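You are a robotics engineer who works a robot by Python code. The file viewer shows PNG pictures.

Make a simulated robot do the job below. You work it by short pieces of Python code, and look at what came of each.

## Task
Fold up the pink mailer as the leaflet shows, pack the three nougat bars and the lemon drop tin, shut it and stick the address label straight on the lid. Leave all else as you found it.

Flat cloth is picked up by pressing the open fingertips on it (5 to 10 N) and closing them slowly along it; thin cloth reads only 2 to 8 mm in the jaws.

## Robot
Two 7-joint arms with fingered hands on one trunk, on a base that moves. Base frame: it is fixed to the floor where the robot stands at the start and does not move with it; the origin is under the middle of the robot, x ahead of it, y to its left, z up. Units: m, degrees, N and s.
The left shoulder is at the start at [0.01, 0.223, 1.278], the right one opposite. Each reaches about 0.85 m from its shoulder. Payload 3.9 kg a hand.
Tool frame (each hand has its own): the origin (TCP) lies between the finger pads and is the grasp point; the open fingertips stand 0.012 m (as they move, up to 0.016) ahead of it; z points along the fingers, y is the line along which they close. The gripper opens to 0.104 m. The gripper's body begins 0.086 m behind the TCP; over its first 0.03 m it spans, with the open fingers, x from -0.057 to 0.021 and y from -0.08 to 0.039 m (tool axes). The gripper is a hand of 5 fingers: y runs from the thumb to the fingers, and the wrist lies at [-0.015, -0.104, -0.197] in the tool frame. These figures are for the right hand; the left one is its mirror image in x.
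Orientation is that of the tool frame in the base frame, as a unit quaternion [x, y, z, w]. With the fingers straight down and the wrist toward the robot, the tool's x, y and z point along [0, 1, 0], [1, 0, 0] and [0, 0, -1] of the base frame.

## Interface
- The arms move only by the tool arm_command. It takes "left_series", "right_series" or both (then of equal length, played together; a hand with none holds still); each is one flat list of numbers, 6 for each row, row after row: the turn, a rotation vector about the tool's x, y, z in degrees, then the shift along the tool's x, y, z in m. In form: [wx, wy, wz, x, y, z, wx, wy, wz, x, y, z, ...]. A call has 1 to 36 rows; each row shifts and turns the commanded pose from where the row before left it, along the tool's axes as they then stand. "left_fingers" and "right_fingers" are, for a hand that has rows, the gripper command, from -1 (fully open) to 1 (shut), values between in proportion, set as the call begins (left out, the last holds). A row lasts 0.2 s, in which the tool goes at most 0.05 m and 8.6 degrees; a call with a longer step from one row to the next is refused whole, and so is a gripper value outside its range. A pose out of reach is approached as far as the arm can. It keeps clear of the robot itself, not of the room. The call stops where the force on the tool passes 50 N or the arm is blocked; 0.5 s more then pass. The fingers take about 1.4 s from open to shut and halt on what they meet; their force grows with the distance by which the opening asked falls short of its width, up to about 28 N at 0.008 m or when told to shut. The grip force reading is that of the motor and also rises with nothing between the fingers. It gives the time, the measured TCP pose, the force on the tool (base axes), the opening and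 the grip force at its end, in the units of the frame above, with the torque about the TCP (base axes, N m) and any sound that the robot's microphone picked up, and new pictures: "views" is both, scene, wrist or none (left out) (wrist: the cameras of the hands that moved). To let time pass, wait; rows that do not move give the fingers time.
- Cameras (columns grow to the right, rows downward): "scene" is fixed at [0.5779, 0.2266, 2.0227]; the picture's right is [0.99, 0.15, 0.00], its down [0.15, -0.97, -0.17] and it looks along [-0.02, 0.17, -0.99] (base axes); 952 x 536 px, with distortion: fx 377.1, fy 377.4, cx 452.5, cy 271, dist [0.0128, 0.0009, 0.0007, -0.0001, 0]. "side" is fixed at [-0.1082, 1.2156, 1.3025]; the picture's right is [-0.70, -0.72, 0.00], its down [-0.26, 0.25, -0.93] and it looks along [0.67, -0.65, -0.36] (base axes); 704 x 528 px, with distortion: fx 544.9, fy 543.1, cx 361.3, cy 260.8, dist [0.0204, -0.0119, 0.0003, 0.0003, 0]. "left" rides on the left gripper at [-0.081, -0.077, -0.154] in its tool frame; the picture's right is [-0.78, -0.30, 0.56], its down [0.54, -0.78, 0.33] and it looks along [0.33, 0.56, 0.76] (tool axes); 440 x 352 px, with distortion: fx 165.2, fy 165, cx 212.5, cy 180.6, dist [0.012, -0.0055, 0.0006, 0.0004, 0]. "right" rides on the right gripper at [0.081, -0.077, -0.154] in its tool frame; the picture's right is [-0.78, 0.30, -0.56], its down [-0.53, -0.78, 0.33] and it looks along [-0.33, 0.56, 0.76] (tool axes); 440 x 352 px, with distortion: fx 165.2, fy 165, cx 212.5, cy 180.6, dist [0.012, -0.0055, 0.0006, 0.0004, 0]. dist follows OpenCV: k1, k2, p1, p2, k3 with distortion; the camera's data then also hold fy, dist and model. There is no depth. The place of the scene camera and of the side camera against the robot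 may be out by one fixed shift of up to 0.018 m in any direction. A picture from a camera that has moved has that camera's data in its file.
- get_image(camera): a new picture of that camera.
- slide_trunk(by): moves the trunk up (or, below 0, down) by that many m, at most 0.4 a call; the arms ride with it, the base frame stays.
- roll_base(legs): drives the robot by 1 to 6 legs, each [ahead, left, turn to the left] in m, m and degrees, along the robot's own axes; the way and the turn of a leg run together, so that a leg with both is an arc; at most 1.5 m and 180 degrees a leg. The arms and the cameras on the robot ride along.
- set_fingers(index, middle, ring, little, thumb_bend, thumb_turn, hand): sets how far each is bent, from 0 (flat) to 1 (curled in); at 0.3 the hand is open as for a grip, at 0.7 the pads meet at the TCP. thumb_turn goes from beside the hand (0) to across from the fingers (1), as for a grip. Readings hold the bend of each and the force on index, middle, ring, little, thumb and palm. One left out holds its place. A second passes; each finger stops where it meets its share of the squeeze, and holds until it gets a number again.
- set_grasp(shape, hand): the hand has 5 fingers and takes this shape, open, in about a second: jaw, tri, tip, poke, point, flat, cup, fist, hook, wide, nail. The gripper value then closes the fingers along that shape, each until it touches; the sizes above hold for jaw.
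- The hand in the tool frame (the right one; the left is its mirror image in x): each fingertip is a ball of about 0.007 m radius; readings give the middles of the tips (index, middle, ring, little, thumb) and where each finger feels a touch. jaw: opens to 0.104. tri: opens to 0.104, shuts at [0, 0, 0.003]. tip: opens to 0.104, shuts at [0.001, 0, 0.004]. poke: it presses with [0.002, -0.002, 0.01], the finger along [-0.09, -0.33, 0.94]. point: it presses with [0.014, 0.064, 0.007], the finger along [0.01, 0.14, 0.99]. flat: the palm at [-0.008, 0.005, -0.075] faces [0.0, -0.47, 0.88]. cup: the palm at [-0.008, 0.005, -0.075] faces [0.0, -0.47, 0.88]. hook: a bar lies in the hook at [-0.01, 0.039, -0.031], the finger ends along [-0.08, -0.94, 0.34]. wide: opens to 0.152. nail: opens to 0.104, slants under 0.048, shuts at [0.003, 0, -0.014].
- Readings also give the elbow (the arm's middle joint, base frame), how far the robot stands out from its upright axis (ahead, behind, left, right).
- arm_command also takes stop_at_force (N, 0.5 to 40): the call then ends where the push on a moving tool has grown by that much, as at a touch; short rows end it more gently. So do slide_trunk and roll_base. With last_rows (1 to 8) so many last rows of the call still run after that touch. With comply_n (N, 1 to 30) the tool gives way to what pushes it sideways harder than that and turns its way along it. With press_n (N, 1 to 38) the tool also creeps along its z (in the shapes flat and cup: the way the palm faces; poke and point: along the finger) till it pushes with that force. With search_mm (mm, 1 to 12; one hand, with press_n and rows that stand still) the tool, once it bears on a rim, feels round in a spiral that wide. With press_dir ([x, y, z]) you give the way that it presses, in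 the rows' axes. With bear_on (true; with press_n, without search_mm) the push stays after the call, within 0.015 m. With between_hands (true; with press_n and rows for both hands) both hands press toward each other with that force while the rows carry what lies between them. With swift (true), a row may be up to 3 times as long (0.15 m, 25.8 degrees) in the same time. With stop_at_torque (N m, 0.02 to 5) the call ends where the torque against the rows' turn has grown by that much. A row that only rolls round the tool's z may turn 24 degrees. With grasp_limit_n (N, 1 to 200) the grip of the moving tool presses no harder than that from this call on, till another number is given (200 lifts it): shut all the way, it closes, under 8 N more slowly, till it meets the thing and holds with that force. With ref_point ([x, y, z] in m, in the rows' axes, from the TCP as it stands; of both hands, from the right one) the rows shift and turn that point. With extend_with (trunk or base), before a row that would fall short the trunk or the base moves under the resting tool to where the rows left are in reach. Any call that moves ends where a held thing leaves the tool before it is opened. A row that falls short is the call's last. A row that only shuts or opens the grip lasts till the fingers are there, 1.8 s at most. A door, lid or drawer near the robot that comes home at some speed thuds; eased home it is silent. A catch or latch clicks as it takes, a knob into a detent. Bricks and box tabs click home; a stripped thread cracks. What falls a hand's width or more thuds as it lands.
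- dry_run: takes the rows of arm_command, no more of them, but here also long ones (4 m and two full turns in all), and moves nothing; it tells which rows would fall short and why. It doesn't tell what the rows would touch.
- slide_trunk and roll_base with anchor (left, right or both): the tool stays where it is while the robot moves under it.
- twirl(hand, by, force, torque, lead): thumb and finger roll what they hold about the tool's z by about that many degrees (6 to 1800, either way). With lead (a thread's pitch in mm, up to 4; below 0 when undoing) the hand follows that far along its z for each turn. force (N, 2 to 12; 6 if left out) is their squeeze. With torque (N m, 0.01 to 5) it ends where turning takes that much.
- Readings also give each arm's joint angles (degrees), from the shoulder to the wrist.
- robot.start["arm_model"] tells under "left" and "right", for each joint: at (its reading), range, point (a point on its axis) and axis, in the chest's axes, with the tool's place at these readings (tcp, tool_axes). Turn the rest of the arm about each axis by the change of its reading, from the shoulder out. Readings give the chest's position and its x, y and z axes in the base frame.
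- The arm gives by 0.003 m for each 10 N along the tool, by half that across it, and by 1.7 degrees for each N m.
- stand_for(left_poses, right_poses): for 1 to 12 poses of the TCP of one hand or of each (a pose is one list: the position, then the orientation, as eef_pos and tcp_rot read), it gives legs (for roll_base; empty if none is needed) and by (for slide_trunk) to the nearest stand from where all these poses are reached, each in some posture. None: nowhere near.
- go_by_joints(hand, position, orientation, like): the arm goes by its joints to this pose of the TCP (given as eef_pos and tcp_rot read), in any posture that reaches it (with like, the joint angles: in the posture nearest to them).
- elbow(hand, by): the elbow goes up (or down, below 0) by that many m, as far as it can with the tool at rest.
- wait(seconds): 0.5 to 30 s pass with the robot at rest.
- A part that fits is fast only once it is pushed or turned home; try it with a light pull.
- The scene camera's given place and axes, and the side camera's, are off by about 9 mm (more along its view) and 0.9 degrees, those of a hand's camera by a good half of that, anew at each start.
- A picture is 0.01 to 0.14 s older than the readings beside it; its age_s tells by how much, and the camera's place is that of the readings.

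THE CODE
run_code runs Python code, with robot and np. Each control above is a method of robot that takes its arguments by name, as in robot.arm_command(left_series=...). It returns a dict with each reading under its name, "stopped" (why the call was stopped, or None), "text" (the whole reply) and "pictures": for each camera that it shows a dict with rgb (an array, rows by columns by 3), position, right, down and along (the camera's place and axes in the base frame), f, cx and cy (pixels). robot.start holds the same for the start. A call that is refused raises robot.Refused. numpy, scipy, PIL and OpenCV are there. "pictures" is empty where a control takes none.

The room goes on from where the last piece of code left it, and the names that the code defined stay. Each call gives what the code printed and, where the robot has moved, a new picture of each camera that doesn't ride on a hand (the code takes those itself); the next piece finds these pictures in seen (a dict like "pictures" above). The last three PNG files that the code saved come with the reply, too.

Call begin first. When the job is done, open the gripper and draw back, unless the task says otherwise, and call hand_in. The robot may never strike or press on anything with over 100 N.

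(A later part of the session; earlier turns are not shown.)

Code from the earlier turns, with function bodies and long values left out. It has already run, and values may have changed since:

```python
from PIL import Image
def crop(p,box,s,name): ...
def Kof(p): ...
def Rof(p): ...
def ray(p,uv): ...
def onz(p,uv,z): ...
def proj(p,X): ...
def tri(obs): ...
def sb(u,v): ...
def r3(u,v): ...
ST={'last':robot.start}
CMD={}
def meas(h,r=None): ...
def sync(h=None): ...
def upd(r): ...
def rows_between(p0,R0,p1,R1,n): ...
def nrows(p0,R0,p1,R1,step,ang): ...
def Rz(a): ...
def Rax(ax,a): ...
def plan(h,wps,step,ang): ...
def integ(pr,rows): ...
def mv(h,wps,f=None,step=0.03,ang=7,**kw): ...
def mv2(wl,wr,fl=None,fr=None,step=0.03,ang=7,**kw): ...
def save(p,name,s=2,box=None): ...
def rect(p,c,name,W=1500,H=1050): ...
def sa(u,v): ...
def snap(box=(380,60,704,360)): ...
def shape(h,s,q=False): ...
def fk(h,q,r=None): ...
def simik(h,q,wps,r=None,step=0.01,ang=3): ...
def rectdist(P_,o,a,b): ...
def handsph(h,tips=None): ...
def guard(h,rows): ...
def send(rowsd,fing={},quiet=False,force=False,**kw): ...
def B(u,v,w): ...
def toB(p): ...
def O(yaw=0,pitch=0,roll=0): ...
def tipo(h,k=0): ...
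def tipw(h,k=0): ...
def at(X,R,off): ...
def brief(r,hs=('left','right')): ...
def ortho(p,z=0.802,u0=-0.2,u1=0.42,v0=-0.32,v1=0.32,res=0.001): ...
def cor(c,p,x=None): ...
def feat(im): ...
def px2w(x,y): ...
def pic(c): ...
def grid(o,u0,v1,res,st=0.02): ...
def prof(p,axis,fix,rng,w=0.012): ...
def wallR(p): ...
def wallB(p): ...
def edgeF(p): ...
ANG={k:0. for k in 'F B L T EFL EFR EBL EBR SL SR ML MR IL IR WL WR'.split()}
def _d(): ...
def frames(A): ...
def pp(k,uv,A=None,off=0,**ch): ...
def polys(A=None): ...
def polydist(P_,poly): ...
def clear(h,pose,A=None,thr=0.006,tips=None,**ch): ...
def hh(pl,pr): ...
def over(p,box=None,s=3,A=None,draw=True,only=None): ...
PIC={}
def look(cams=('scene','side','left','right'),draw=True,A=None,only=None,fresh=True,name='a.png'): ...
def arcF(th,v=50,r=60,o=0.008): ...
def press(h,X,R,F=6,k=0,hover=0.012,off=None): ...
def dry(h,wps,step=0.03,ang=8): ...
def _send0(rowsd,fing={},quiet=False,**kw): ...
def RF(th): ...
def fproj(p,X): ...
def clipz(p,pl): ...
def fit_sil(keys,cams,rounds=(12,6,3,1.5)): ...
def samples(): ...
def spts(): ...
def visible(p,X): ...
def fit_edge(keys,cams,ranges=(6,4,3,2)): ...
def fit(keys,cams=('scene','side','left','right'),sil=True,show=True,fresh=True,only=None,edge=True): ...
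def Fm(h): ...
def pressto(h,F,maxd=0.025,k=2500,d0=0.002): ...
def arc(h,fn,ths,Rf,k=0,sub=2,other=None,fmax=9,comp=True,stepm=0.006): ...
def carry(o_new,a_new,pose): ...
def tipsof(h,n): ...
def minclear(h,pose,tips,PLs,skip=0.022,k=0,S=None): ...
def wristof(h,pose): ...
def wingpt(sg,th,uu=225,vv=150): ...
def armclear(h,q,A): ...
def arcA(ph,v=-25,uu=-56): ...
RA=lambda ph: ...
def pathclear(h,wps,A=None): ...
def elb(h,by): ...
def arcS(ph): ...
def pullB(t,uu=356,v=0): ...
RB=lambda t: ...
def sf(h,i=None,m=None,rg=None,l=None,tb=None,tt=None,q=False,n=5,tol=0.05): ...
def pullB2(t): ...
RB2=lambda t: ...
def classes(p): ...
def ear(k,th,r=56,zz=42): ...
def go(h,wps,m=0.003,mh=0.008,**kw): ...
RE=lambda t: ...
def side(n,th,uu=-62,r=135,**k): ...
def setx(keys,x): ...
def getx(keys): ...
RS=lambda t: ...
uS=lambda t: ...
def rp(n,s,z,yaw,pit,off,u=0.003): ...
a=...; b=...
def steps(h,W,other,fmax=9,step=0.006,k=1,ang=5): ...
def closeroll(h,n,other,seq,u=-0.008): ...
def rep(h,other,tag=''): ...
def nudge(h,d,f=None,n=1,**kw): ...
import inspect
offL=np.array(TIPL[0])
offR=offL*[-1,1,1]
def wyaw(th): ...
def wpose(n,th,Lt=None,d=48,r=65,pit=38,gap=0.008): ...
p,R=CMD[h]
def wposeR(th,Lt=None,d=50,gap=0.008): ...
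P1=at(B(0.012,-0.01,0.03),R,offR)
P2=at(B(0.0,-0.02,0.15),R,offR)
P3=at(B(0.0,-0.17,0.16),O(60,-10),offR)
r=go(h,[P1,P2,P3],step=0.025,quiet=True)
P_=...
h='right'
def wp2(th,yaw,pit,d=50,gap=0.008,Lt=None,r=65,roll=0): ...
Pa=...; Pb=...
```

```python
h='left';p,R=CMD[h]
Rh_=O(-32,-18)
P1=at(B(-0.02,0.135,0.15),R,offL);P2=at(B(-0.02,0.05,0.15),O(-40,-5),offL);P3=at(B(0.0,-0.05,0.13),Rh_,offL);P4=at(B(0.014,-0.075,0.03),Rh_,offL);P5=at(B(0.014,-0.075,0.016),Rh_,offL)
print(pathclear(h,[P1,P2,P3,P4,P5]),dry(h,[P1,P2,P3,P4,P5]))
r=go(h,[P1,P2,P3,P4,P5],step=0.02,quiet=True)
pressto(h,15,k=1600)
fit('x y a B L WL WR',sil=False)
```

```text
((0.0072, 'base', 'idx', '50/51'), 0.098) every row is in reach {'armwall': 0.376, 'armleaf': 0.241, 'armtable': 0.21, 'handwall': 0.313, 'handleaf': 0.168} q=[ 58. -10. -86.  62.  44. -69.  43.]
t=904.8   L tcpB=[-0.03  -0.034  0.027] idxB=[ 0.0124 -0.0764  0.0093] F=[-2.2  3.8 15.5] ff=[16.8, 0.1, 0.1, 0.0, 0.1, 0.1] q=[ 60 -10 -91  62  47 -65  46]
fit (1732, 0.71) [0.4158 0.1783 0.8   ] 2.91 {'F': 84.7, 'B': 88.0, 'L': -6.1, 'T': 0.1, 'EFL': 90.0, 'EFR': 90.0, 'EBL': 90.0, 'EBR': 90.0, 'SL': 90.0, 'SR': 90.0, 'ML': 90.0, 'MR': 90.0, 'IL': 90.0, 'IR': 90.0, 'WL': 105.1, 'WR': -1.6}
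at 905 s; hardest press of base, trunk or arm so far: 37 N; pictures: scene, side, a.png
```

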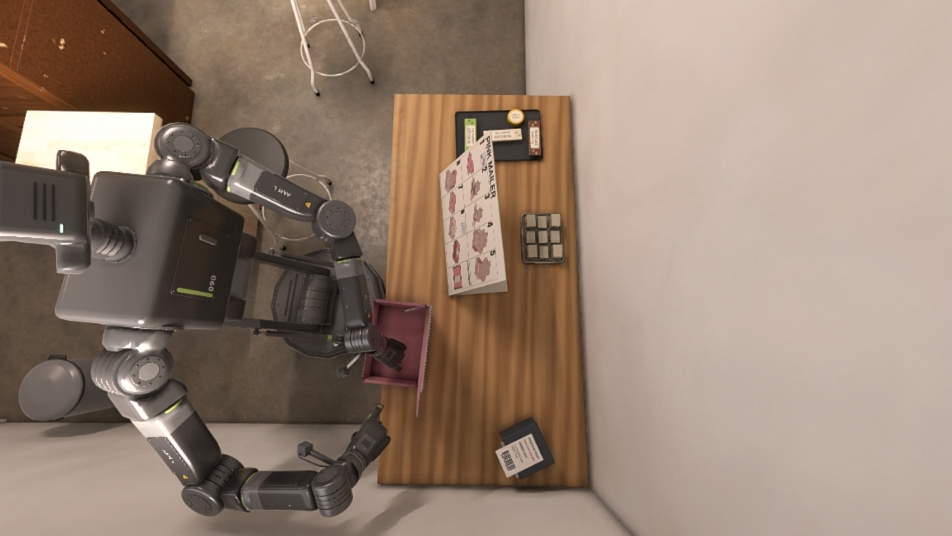

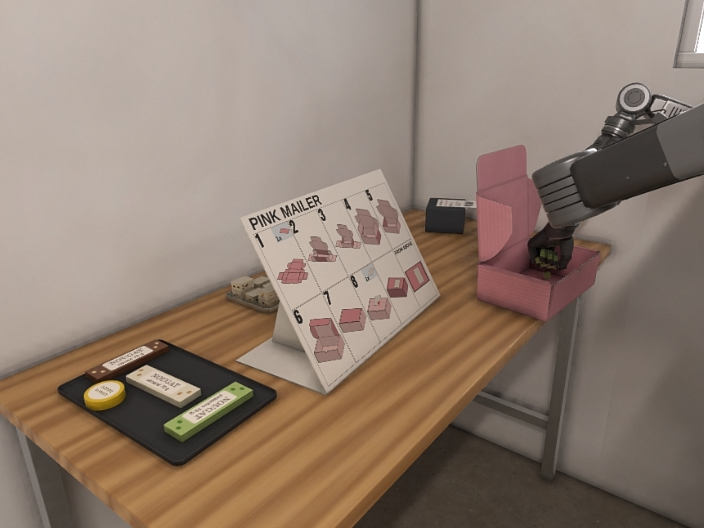

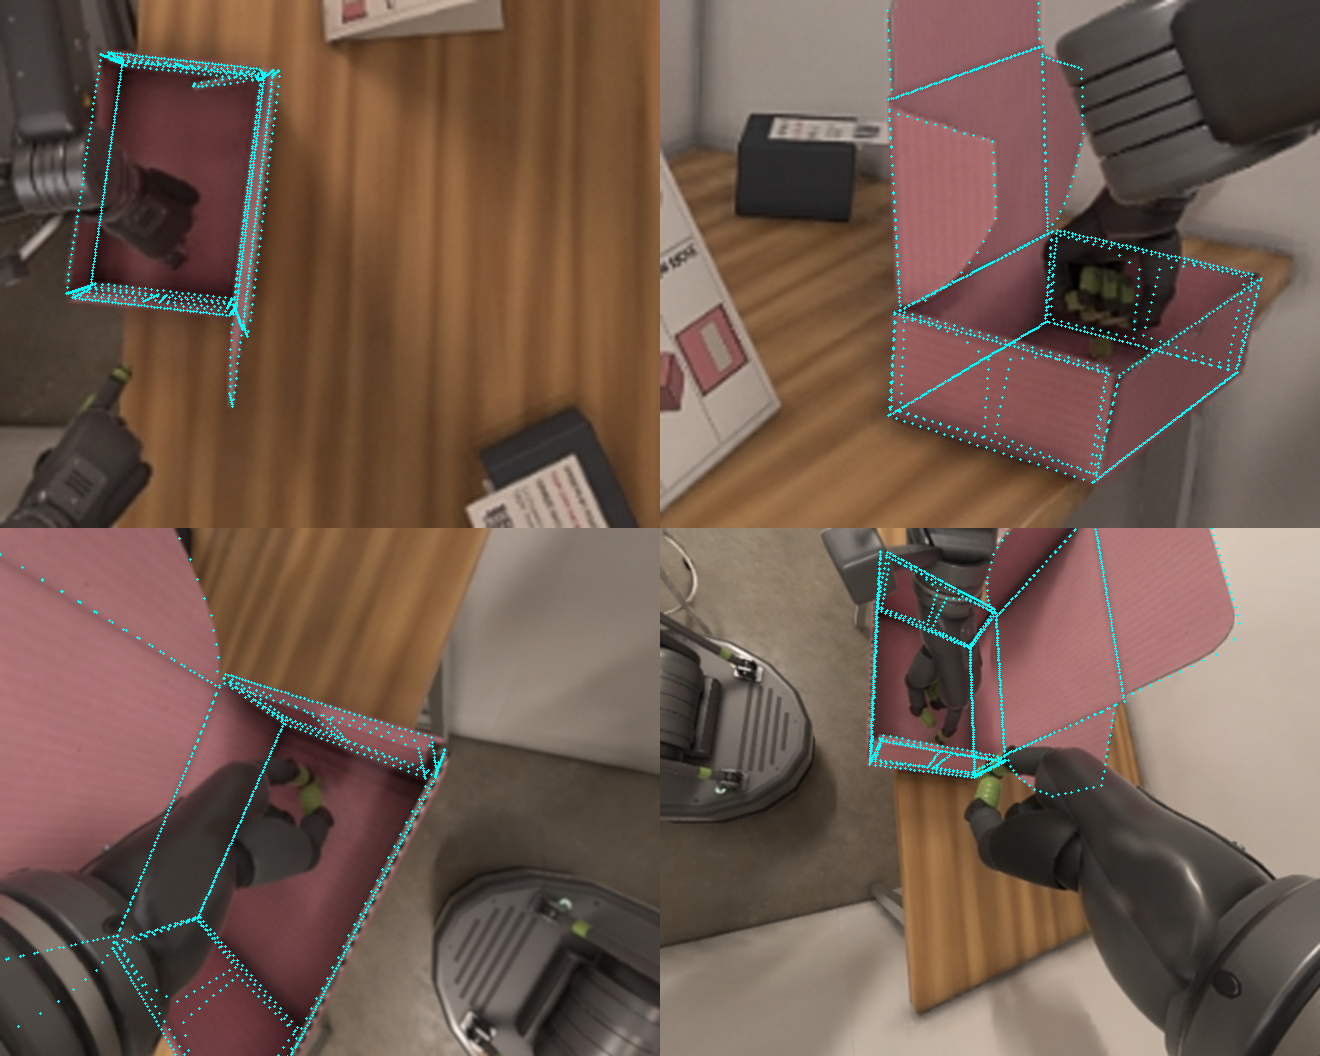

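```python
h='right'
def wR(th,Lt,d=52,r=68,gap=0.008):
    return wp2(th,np.interp(th,[0,45,90,145],[57,62,55,32]),np.interp(th,[0,45,90],[-15,-3,9]),d=d,r=r,gap=gap,Lt=Lt)
Pf=wp2(0,55,-15,d=90,gap=-0.03,r=72);Pa=wp2(0,55,-15,d=90,gap=0.024,r=72);Pb=wp2(0,56,-15,d=55,gap=0.022,r=70)
print(pathclear(h,[Pf,Pa,Pb]))
r=go(h,[Pf,Pa,Pb],step=0.02,m=0.0,quiet=True);brief(r)
ok=steps(h,[wR(th,Lt) for th,Lt in ((0,-6),(12,-2),(25,4),(38,9),(52,11))],'left',k=0)
ANG['WR']=45;ANG['L']=10
fit('x y a B L WR',sil=True)
```

```text
((-0.0043, 'WR', 'thumb', '19/20'), 0.108)
Traceback (most recent call last):
  File "code115", line 6, in <module>
    r=go(h,[Pf,Pa,Pb],step=0.02,m=0.0,quiet=True);brief(r)
  File "code52", line 4, in go
    if b[0]<m or hm<mh: raise RuntimeError(f'path {h}: {b} hand-hand {hm}')
                        ^^^^^^^^^^^^^^^^^^^^^^^^^^^^^^^^^^^^^^^^^^^^^^^^^^^
RuntimeError: path right: (-0.0043, 'WR', 'thumb', '19/20') hand-hand 0.108
at 905 s; hardest press of base, trunk or arm so far: 37 N; pictures: none, as the robot has not moved
```

```python
h='right'
Pb=wp2(0,56,-15,d=64,gap=0.020,r=72)
print(pathclear(h,[Pf,Pa,Pb]))
for th,Lt,d in ((0,-6,58),(12,-2,54),(25,4,52)): print(clear(h,wR(th,Lt,d),WR=th,L=Lt,thr=0.008))
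r=go(h,[Pf,Pa,Pb],step=0.02,m=0.0,quiet=True);brief(r)
ok=steps(h,[wR(th,Lt,d) for th,Lt,d in ((0,-6,58),(12,-2,54),(25,4,52),(38,9,52),(52,11,52))],'left',k=0)
ANG['WR']=45;ANG['L']=10
fit('x y a B L WR',sil=True)
```

```text
((0.0023, 'WR', 'idx', '18/19'), 0.108)
{'WR:idx': -9, 'WR:thumb': 5}
{'WR:idx': -5, 'WR:thumb': 1}
{'WR:idx': 0, 'WR:thumb': 2}
t=907.1   L tcpB=[-0.029 -0.035  0.025] idxB=[ 0.0181 -0.083   0.0089] F=[ 0.1 -0.7 11.1] ff=[11.1, 0.0, 0.0, 0.1, 0.0, 0.0] q=[ 60 -10 -91  61  47 -64  46]
  R tcpB=[ 0.085 -0.233  0.163] idxB=[ 0.1071 -0.1759  0.1471] F=[-0.2 -1.  -0.5] ff=[0.1, 0.1, 0.1, 0.1, 0.1, 0.1] q=[ 50  39 -26  67  64 -92 -49] elw=0.14
tip [  94. -171.  145.] th [  79. -188.  181.] F [ 0.3 -0.4  0.5] [0.3, 0.0, 0.0, 0.1, 0.6, 0.0] o [ 2.6 -2.4 11.4] 
tip [  80. -165.  148.] th [  63. -185.  181.] F [ 0.9 -1.  -0.8] [0.9, 0.0, 0.0, 0.0, 0.3, 0.1] o [ 1.4 -1.8 12.4] 
tip [  62. -163.  147.] th [  44. -186.  179.] F [ 1.7 -2.3  0.2] [3.6, 0.0, 0.0, 0.0, 1.8, 0.1] o [ 0.5  0.  14. ] 
tip [  44. -158.  143.] th [  28. -180.  173.] F [ 2.2 -1.5 -0.2] [2.6, 0.0, 0.0, 0.0, 0.0, 0.0] o [-0.8  0.2 13.5] 
tip [  32. -150.  142.] th [  13. -177.  168.] F [ 2.2 -1.7  0. ] [2.5, 0.1, 0.0, 0.1, 0.0, 0.0] o [-0.7  0.2 13.6] 
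fit (1627, 0.63) [0.4143 0.1758 0.8   ] 3.58 {'F': 84.7, 'B': 90.0, 'L': 10.1, 'T': 0.1, 'EFL': 90.0, 'EFR': 90.0, 'EBL': 90.0, 'EBR': 90.0, 'SL': 90.0, 'SR': 90.0, 'ML': 90.0, 'MR': 90.0, 'IL': 90.0, 'IR': 90.0, 'WL': 105.1, 'WR': 52.9}
at 916 s; hardest press of base, trunk or arm so far: 37 N; pictures: scene, side, a.png
```

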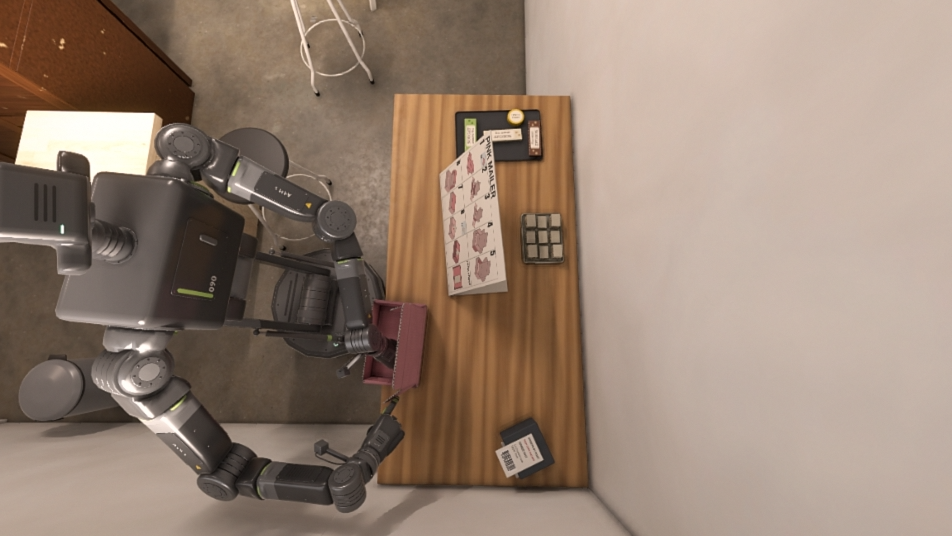

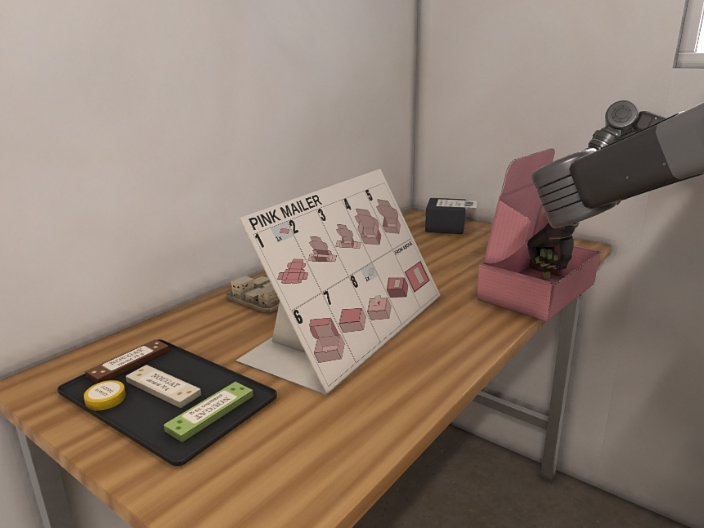

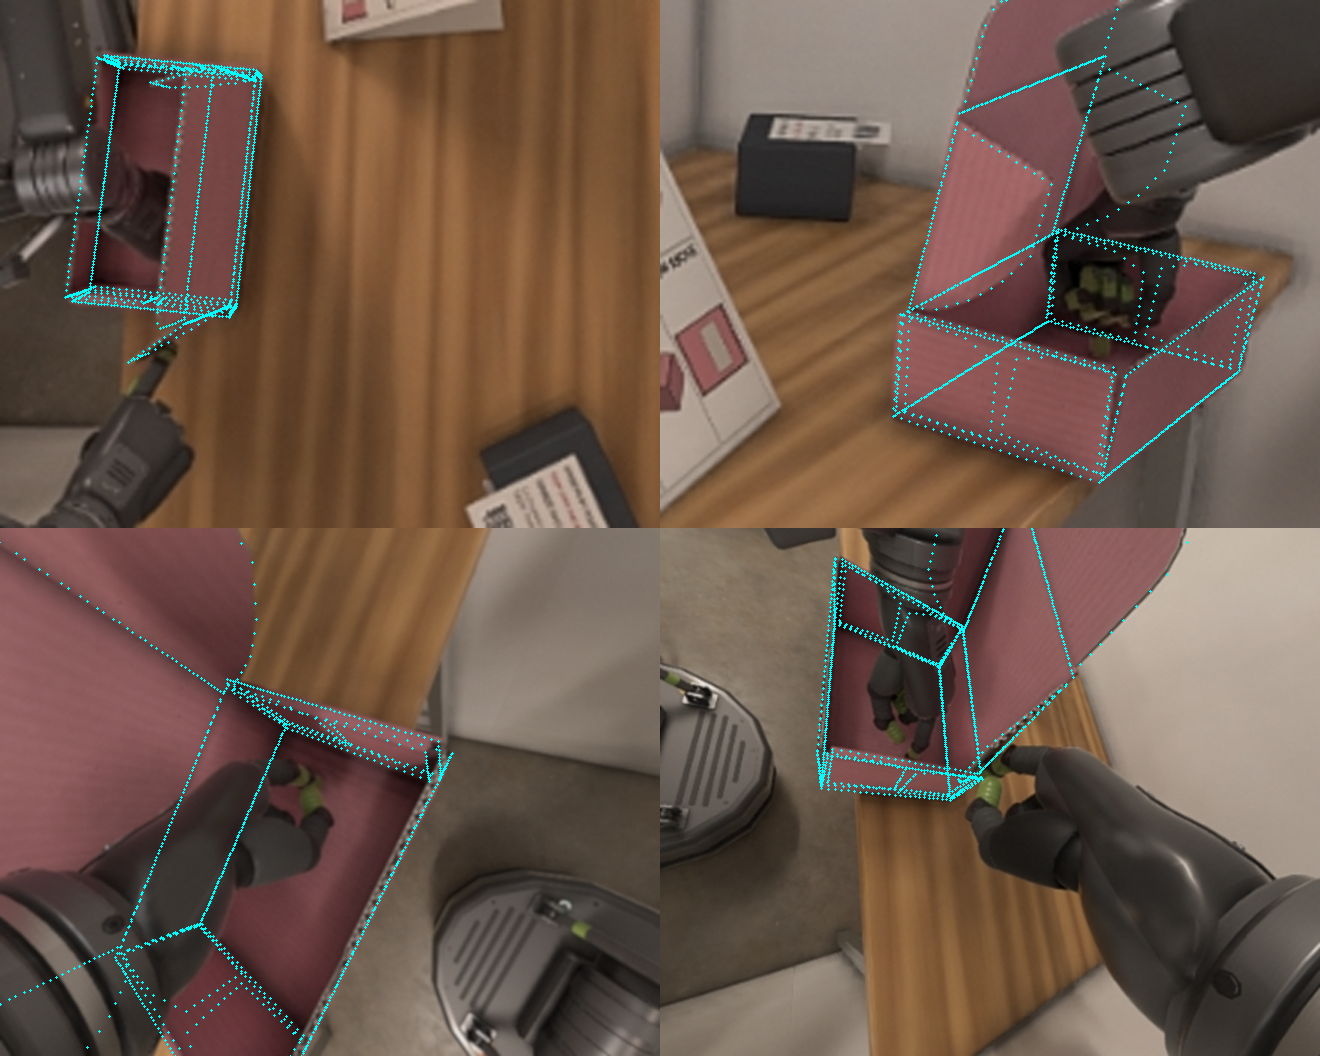

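```python
h='right'
W=[wR(th,Lt,50) for th,Lt in ((66,10),(80,8),(95,5),(110,1),(125,-4),(139,-9))]
print([round(hh(CMD['left'],w_),3) for w_ in W])
ok=steps(h,W,'left',k=0)
ANG['WR']=135;ANG['L']=-10
fit('x y a B L WR',sil=True)
```

```text
[0.081, 0.071, 0.062, 0.056, 0.055, 0.054]
tip [  20. -139.  142.] th [   0. -165.  167.] F [ 1.2 -1.8  0.5] [2.1, 0.0, 0.0, 0.0, 0.0, 0.0] o [-0.6  0.7 13.5] 
tip [  17. -128.  141.] th [  -5. -155.  164.] F [ 0.8 -2.1  0.6] [1.8, 0.1, 0.1, 0.0, 0.1, 0.0] o [-0.5  0.7 13.3] 
tip [  21. -113.  141.] th [  -3. -141.  163.] F [-0.1 -1.9  0.8] [1.8, 0.1, 0.1, 0.0, 0.1, 0.1] o [-0.4  0.7 13.1] 
tip [  26. -101.  146.] th [  -1. -124.  167.] F [-0.4 -1.8 -0.1] [1.8, 0.0, 0.0, 0.0, 0.1, 0.0] o [ 0.5  0.1 12.7] 
tip [ 38. -88. 150.] th [   7. -110.  172.] F [-1.1 -2.1 -0.7] [2.2, 0.1, 0.1, 0.0, 0.1, 0.0] o [-0.2  0.6 13.2] 
tip [ 50. -80. 152.] th [ 19. -97. 174.] F [-1.4 -2.2 -0.2] [2.6, 0.1, 0.0, 0.1, 0.0, 0.1] o [ 0.5  0.5 13. ] 
fit (1500, 0.55) [0.4167 0.1774 0.8   ] 3.32 {'F': 84.7, 'B': 89.7, 'L': -7.2, 'T': 0.1, 'EFL': 90.0, 'EFR': 90.0, 'EBL': 90.0, 'EBR': 90.0, 'SL': 90.0, 'SR': 90.0, 'ML': 90.0, 'MR': 90.0, 'IL': 90.0, 'IR': 90.0, 'WL': 105.1, 'WR': 138.1}
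at 925 s; hardest press of base, trunk or arm so far: 37 N; pictures: scene, side, a.png
```

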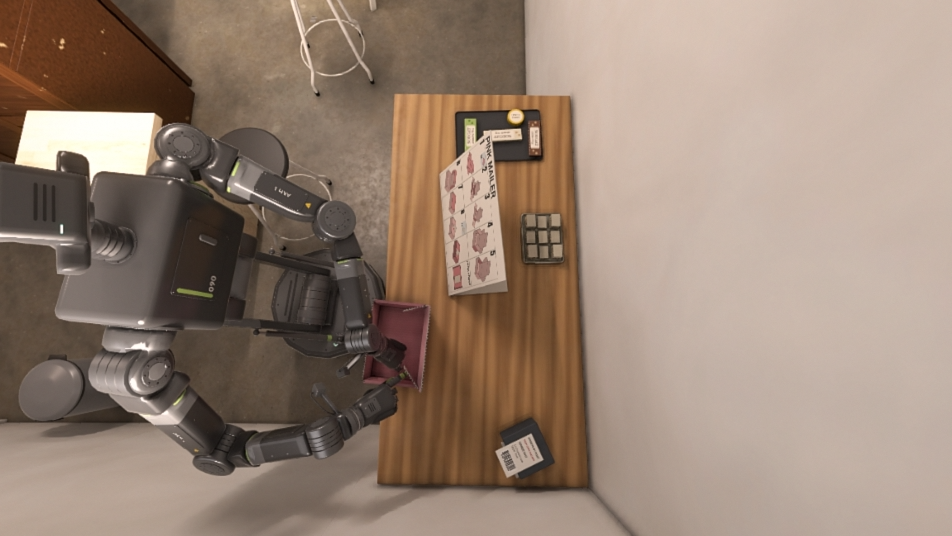

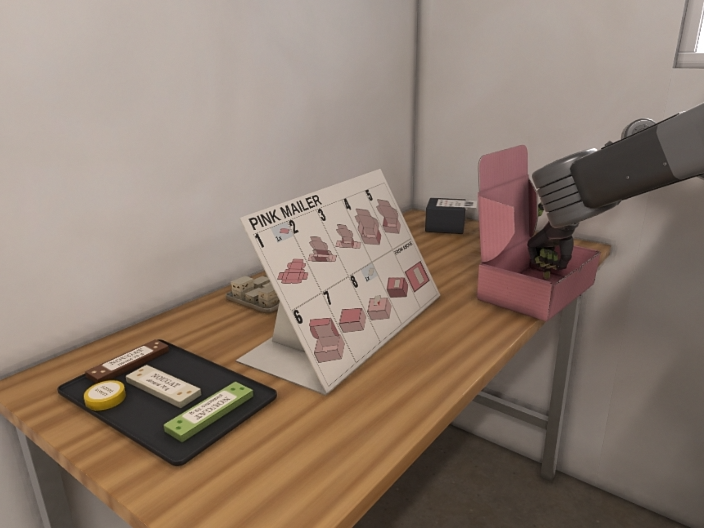

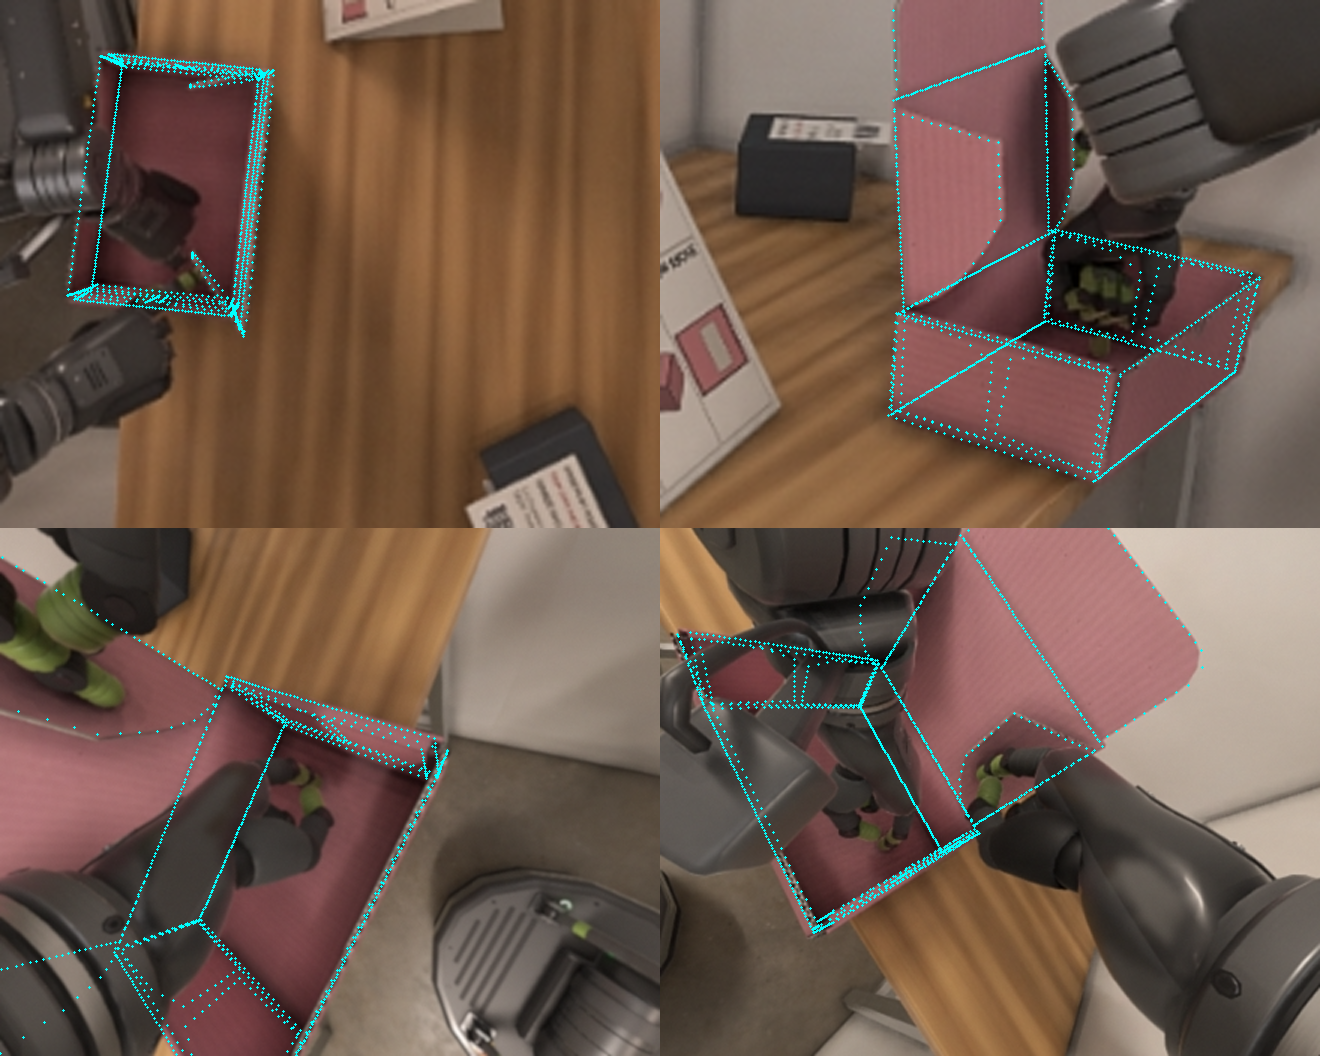

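```python
h='right'
upd(robot.wait(seconds=2))
ok=steps(h,[wR(th,Lt,50) for th,Lt in ((120,-6),(95,-5),(70,-5))],'left',k=0)
ANG['WR']=100;ANG['L']=-6
fit('x y a B L WL WR',sil=True)
```

```text
tip [ 38. -90. 153.] th [  11. -113.  174.] F [-0.6 -0.7  0.1] [1.1, 0.1, 0.1, 0.0, 0.0, 0.0] o [ 0.3  0.2 13. ] 
tip [  35. -115.  151.] th [  11. -141.  172.] F [-0.4 -0.1  0. ] [0.0, 0.0, 0.0, 0.1, 0.0, 0.1] o [ 0.4  0.1 13.2] 
tip [  41. -136.  149.] th [  20. -162.  174.] F [ 0.3 -0.1 -0. ] [0.0, 0.0, 0.1, 0.0, 0.0, 0.0] o [-0.3  0.6 13.2] 
fit (1777, 0.63) [0.4156 0.1762 0.8   ] 3.94 {'F': 84.7, 'B': 88.2, 'L': -2.9, 'T': 0.1, 'EFL': 90.0, 'EFR': 90.0, 'EBL': 90.0, 'EBR': 90.0, 'SL': 90.0, 'SR': 90.0, 'ML': 90.0, 'MR': 90.0, 'IL': 90.0, 'IR': 90.0, 'WL': 102.9, 'WR': 104.4}
at 933 s; hardest press of base, trunk or arm so far: 37 N; pictures: scene, side, a.png
```

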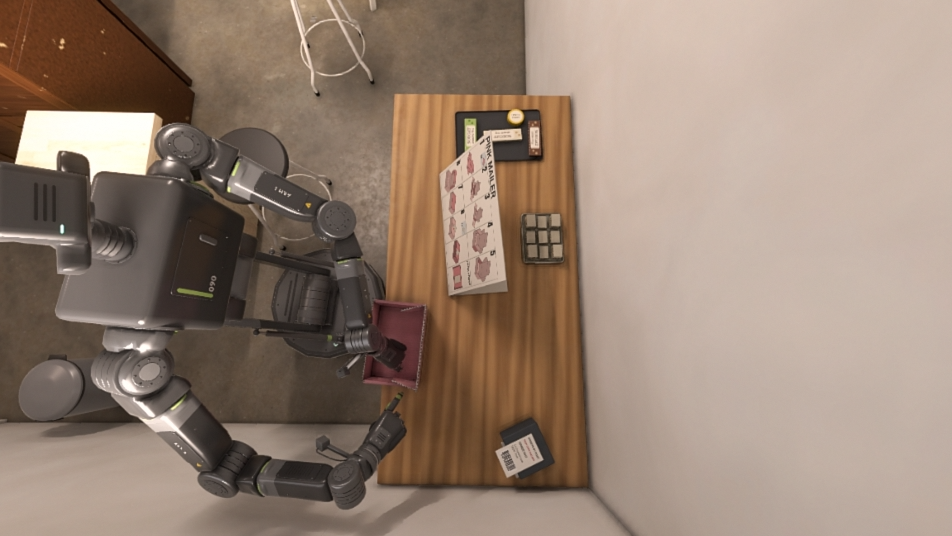

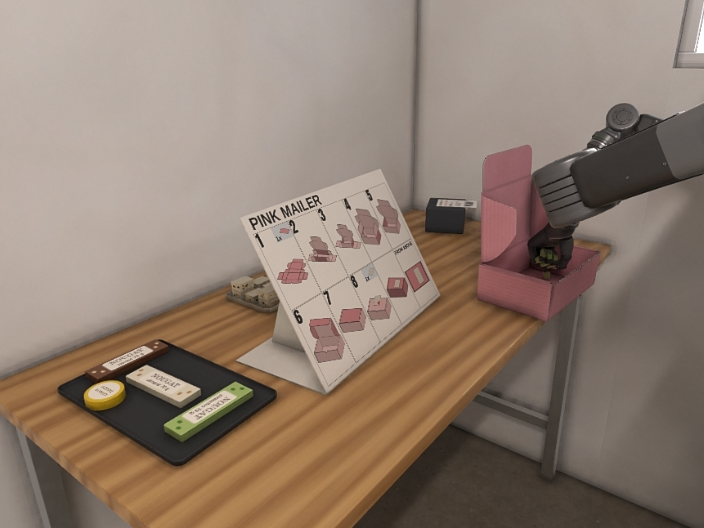

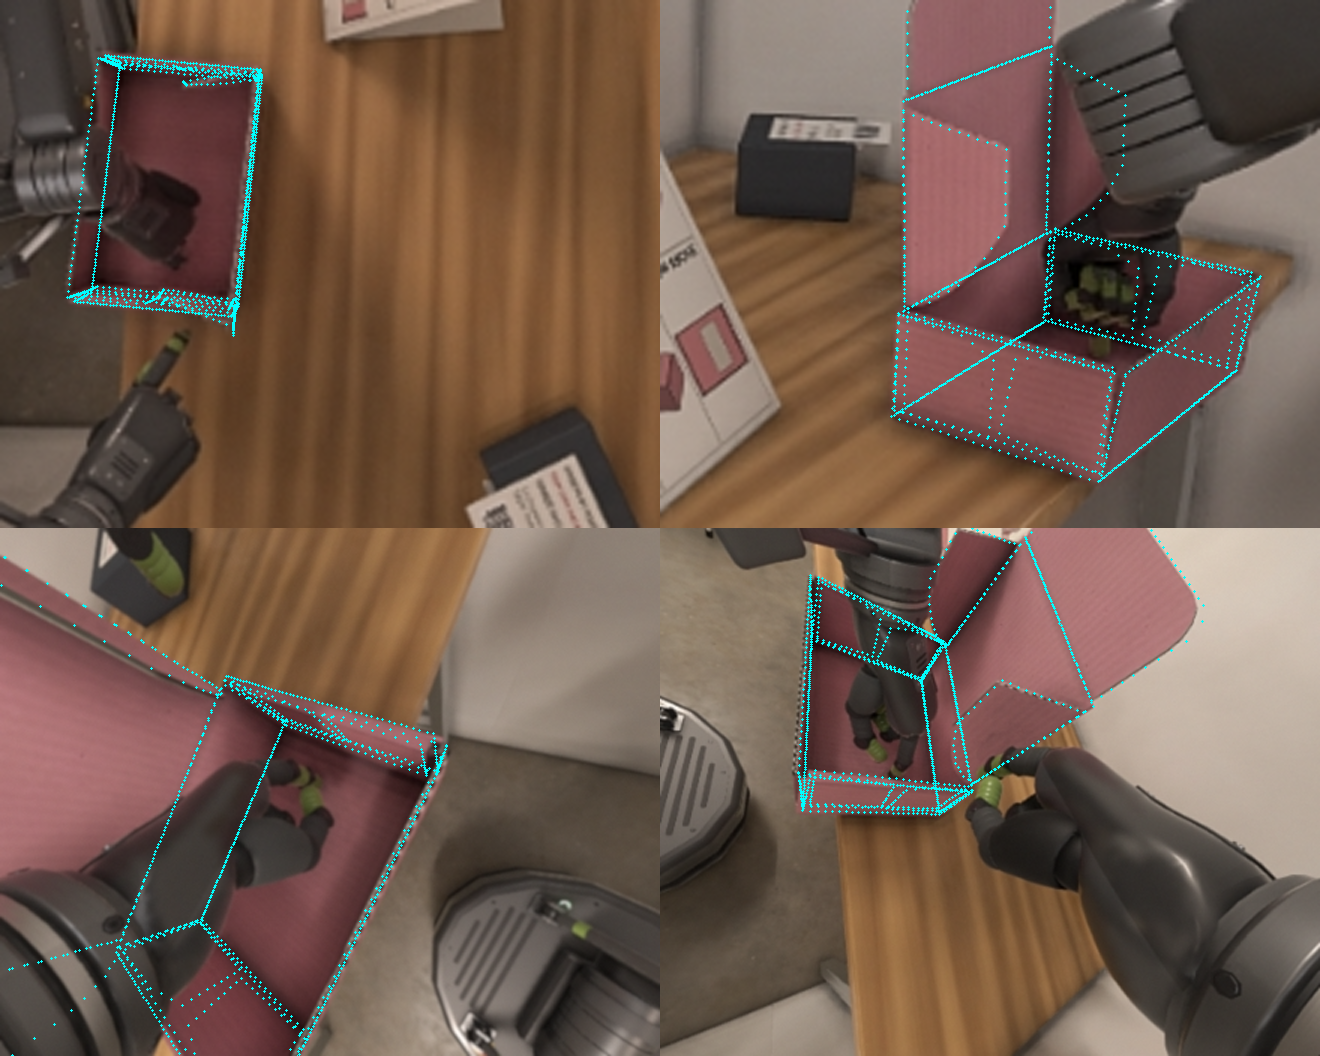

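```python
h='right'
P1=at(B(-0.06,-0.17,0.16),O(35,-8),offR)
r=go(h,[P1],step=0.02,quiet=True)
h='left';p,R=CMD[h]
mv(h,[(p+[0,0,0.02],R,3),(None,None,2)],quiet=True)
r=go(h,[at(B(-0.005,-0.04,0.06),R,offL),at(B(-0.03,0.0,0.15),O(-15,-10),offL)],step=0.02,quiet=True);brief(r)
shape('left','jaw')
PIC['scene']=pic('scene');PIC['side']=pic('side')
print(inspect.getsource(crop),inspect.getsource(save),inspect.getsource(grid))
a=over(PIC['scene'],(440,95,560,175),8,draw=False);b=over(PIC['side'],(45,325,285,475),4,draw=False)
Image.fromarray(a).save('a.png');Image.fromarray(b).save('b.png')
Image.fromarray(over(PIC['scene'],(190,0,430,370),3,draw=False)).save('c.png')
```

```text
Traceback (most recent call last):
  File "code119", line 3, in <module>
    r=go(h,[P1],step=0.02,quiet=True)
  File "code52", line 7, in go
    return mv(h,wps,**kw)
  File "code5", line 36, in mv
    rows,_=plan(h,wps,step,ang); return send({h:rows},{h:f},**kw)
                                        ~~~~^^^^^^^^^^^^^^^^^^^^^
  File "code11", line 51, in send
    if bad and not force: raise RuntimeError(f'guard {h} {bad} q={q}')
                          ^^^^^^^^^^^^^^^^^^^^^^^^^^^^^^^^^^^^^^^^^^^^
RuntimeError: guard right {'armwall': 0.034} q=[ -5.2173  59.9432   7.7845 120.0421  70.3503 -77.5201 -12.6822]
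at 933 s; hardest press of base, trunk or arm so far: 37 N; pictures: scene, side
```

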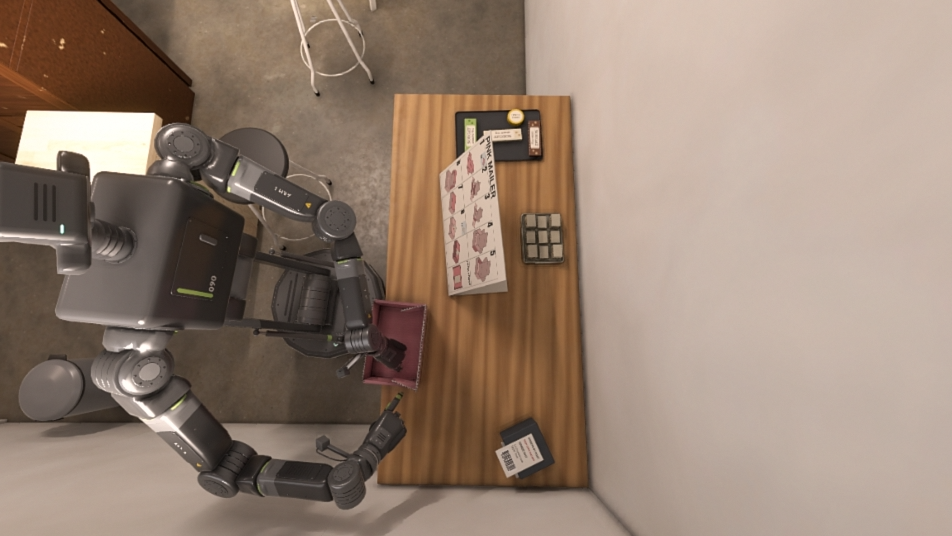

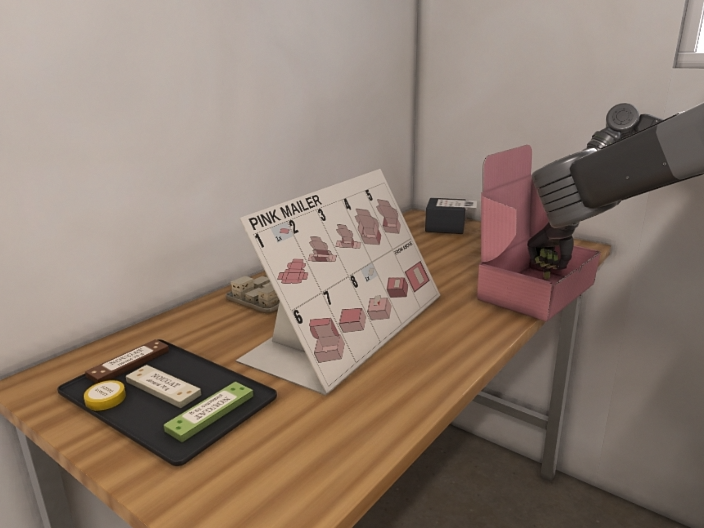

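```python
h='right'
elb(h,-0.08);brief(ST['last'],(h,))
P1=at(B(-0.06,-0.17,0.16),O(30,0),offR)
print(dry(h,[P1]))
r=go(h,[P1],step=0.02,quiet=True)
h='left';p,R=CMD[h]
mv(h,[(p+[0,0,0.02],R,3),(None,None,2)],quiet=True)
r=go(h,[at(B(-0.005,-0.04,0.06),R,offL),at(B(-0.03,0.0,0.15),O(-15,-10),offL)],step=0.02,quiet=True);brief(r)
shape('left','jaw')
PIC['scene']=pic('scene');PIC['side']=pic('side')
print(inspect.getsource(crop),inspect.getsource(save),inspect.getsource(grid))
a=over(PIC['scene'],(440,95,560,175),8,draw=False);b=over(PIC['side'],(45,325,285,475),4,draw=False)
Image.fromarray(a).save('a.png');Image.fromarray(b).save('b.png')
Image.fromarray(over(PIC['scene'],(190,0,430,370),3,draw=False)).save('c.png')
```

```text
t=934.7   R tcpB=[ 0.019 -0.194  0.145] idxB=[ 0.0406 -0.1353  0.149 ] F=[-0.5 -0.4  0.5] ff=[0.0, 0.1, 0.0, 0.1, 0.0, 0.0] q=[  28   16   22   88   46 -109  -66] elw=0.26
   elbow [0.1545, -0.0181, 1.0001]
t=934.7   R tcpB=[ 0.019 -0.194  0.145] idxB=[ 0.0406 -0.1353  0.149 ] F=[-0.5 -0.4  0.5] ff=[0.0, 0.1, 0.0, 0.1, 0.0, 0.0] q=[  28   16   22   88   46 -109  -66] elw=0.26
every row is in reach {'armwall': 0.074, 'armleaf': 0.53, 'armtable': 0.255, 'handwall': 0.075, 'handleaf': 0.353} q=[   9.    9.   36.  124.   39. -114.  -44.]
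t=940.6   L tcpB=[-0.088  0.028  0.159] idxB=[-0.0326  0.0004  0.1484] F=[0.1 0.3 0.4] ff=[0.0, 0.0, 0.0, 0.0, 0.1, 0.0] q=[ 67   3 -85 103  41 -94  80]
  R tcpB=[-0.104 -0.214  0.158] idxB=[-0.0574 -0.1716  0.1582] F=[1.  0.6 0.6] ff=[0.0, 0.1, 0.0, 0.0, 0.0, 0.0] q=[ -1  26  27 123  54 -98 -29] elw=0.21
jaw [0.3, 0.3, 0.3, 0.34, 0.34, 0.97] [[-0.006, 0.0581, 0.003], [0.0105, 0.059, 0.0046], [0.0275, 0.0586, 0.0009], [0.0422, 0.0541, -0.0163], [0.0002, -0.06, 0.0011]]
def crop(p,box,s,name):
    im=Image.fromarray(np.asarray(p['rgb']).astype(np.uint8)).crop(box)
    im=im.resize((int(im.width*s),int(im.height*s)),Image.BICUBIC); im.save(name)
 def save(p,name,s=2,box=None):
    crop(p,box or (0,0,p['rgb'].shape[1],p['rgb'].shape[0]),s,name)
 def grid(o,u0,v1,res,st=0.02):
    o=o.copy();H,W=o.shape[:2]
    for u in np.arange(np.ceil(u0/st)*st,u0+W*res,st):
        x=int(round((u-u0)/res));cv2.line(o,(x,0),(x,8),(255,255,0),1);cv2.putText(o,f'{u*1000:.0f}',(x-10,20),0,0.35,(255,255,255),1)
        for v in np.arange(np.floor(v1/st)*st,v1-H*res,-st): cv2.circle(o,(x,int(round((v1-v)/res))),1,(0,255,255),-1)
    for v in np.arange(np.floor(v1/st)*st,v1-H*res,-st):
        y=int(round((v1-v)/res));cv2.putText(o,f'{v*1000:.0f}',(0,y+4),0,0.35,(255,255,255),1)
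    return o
at 942 s; hardest press of base, trunk or arm so far: 37 N; pictures: scene, side, a.png, b.png, c.png
```

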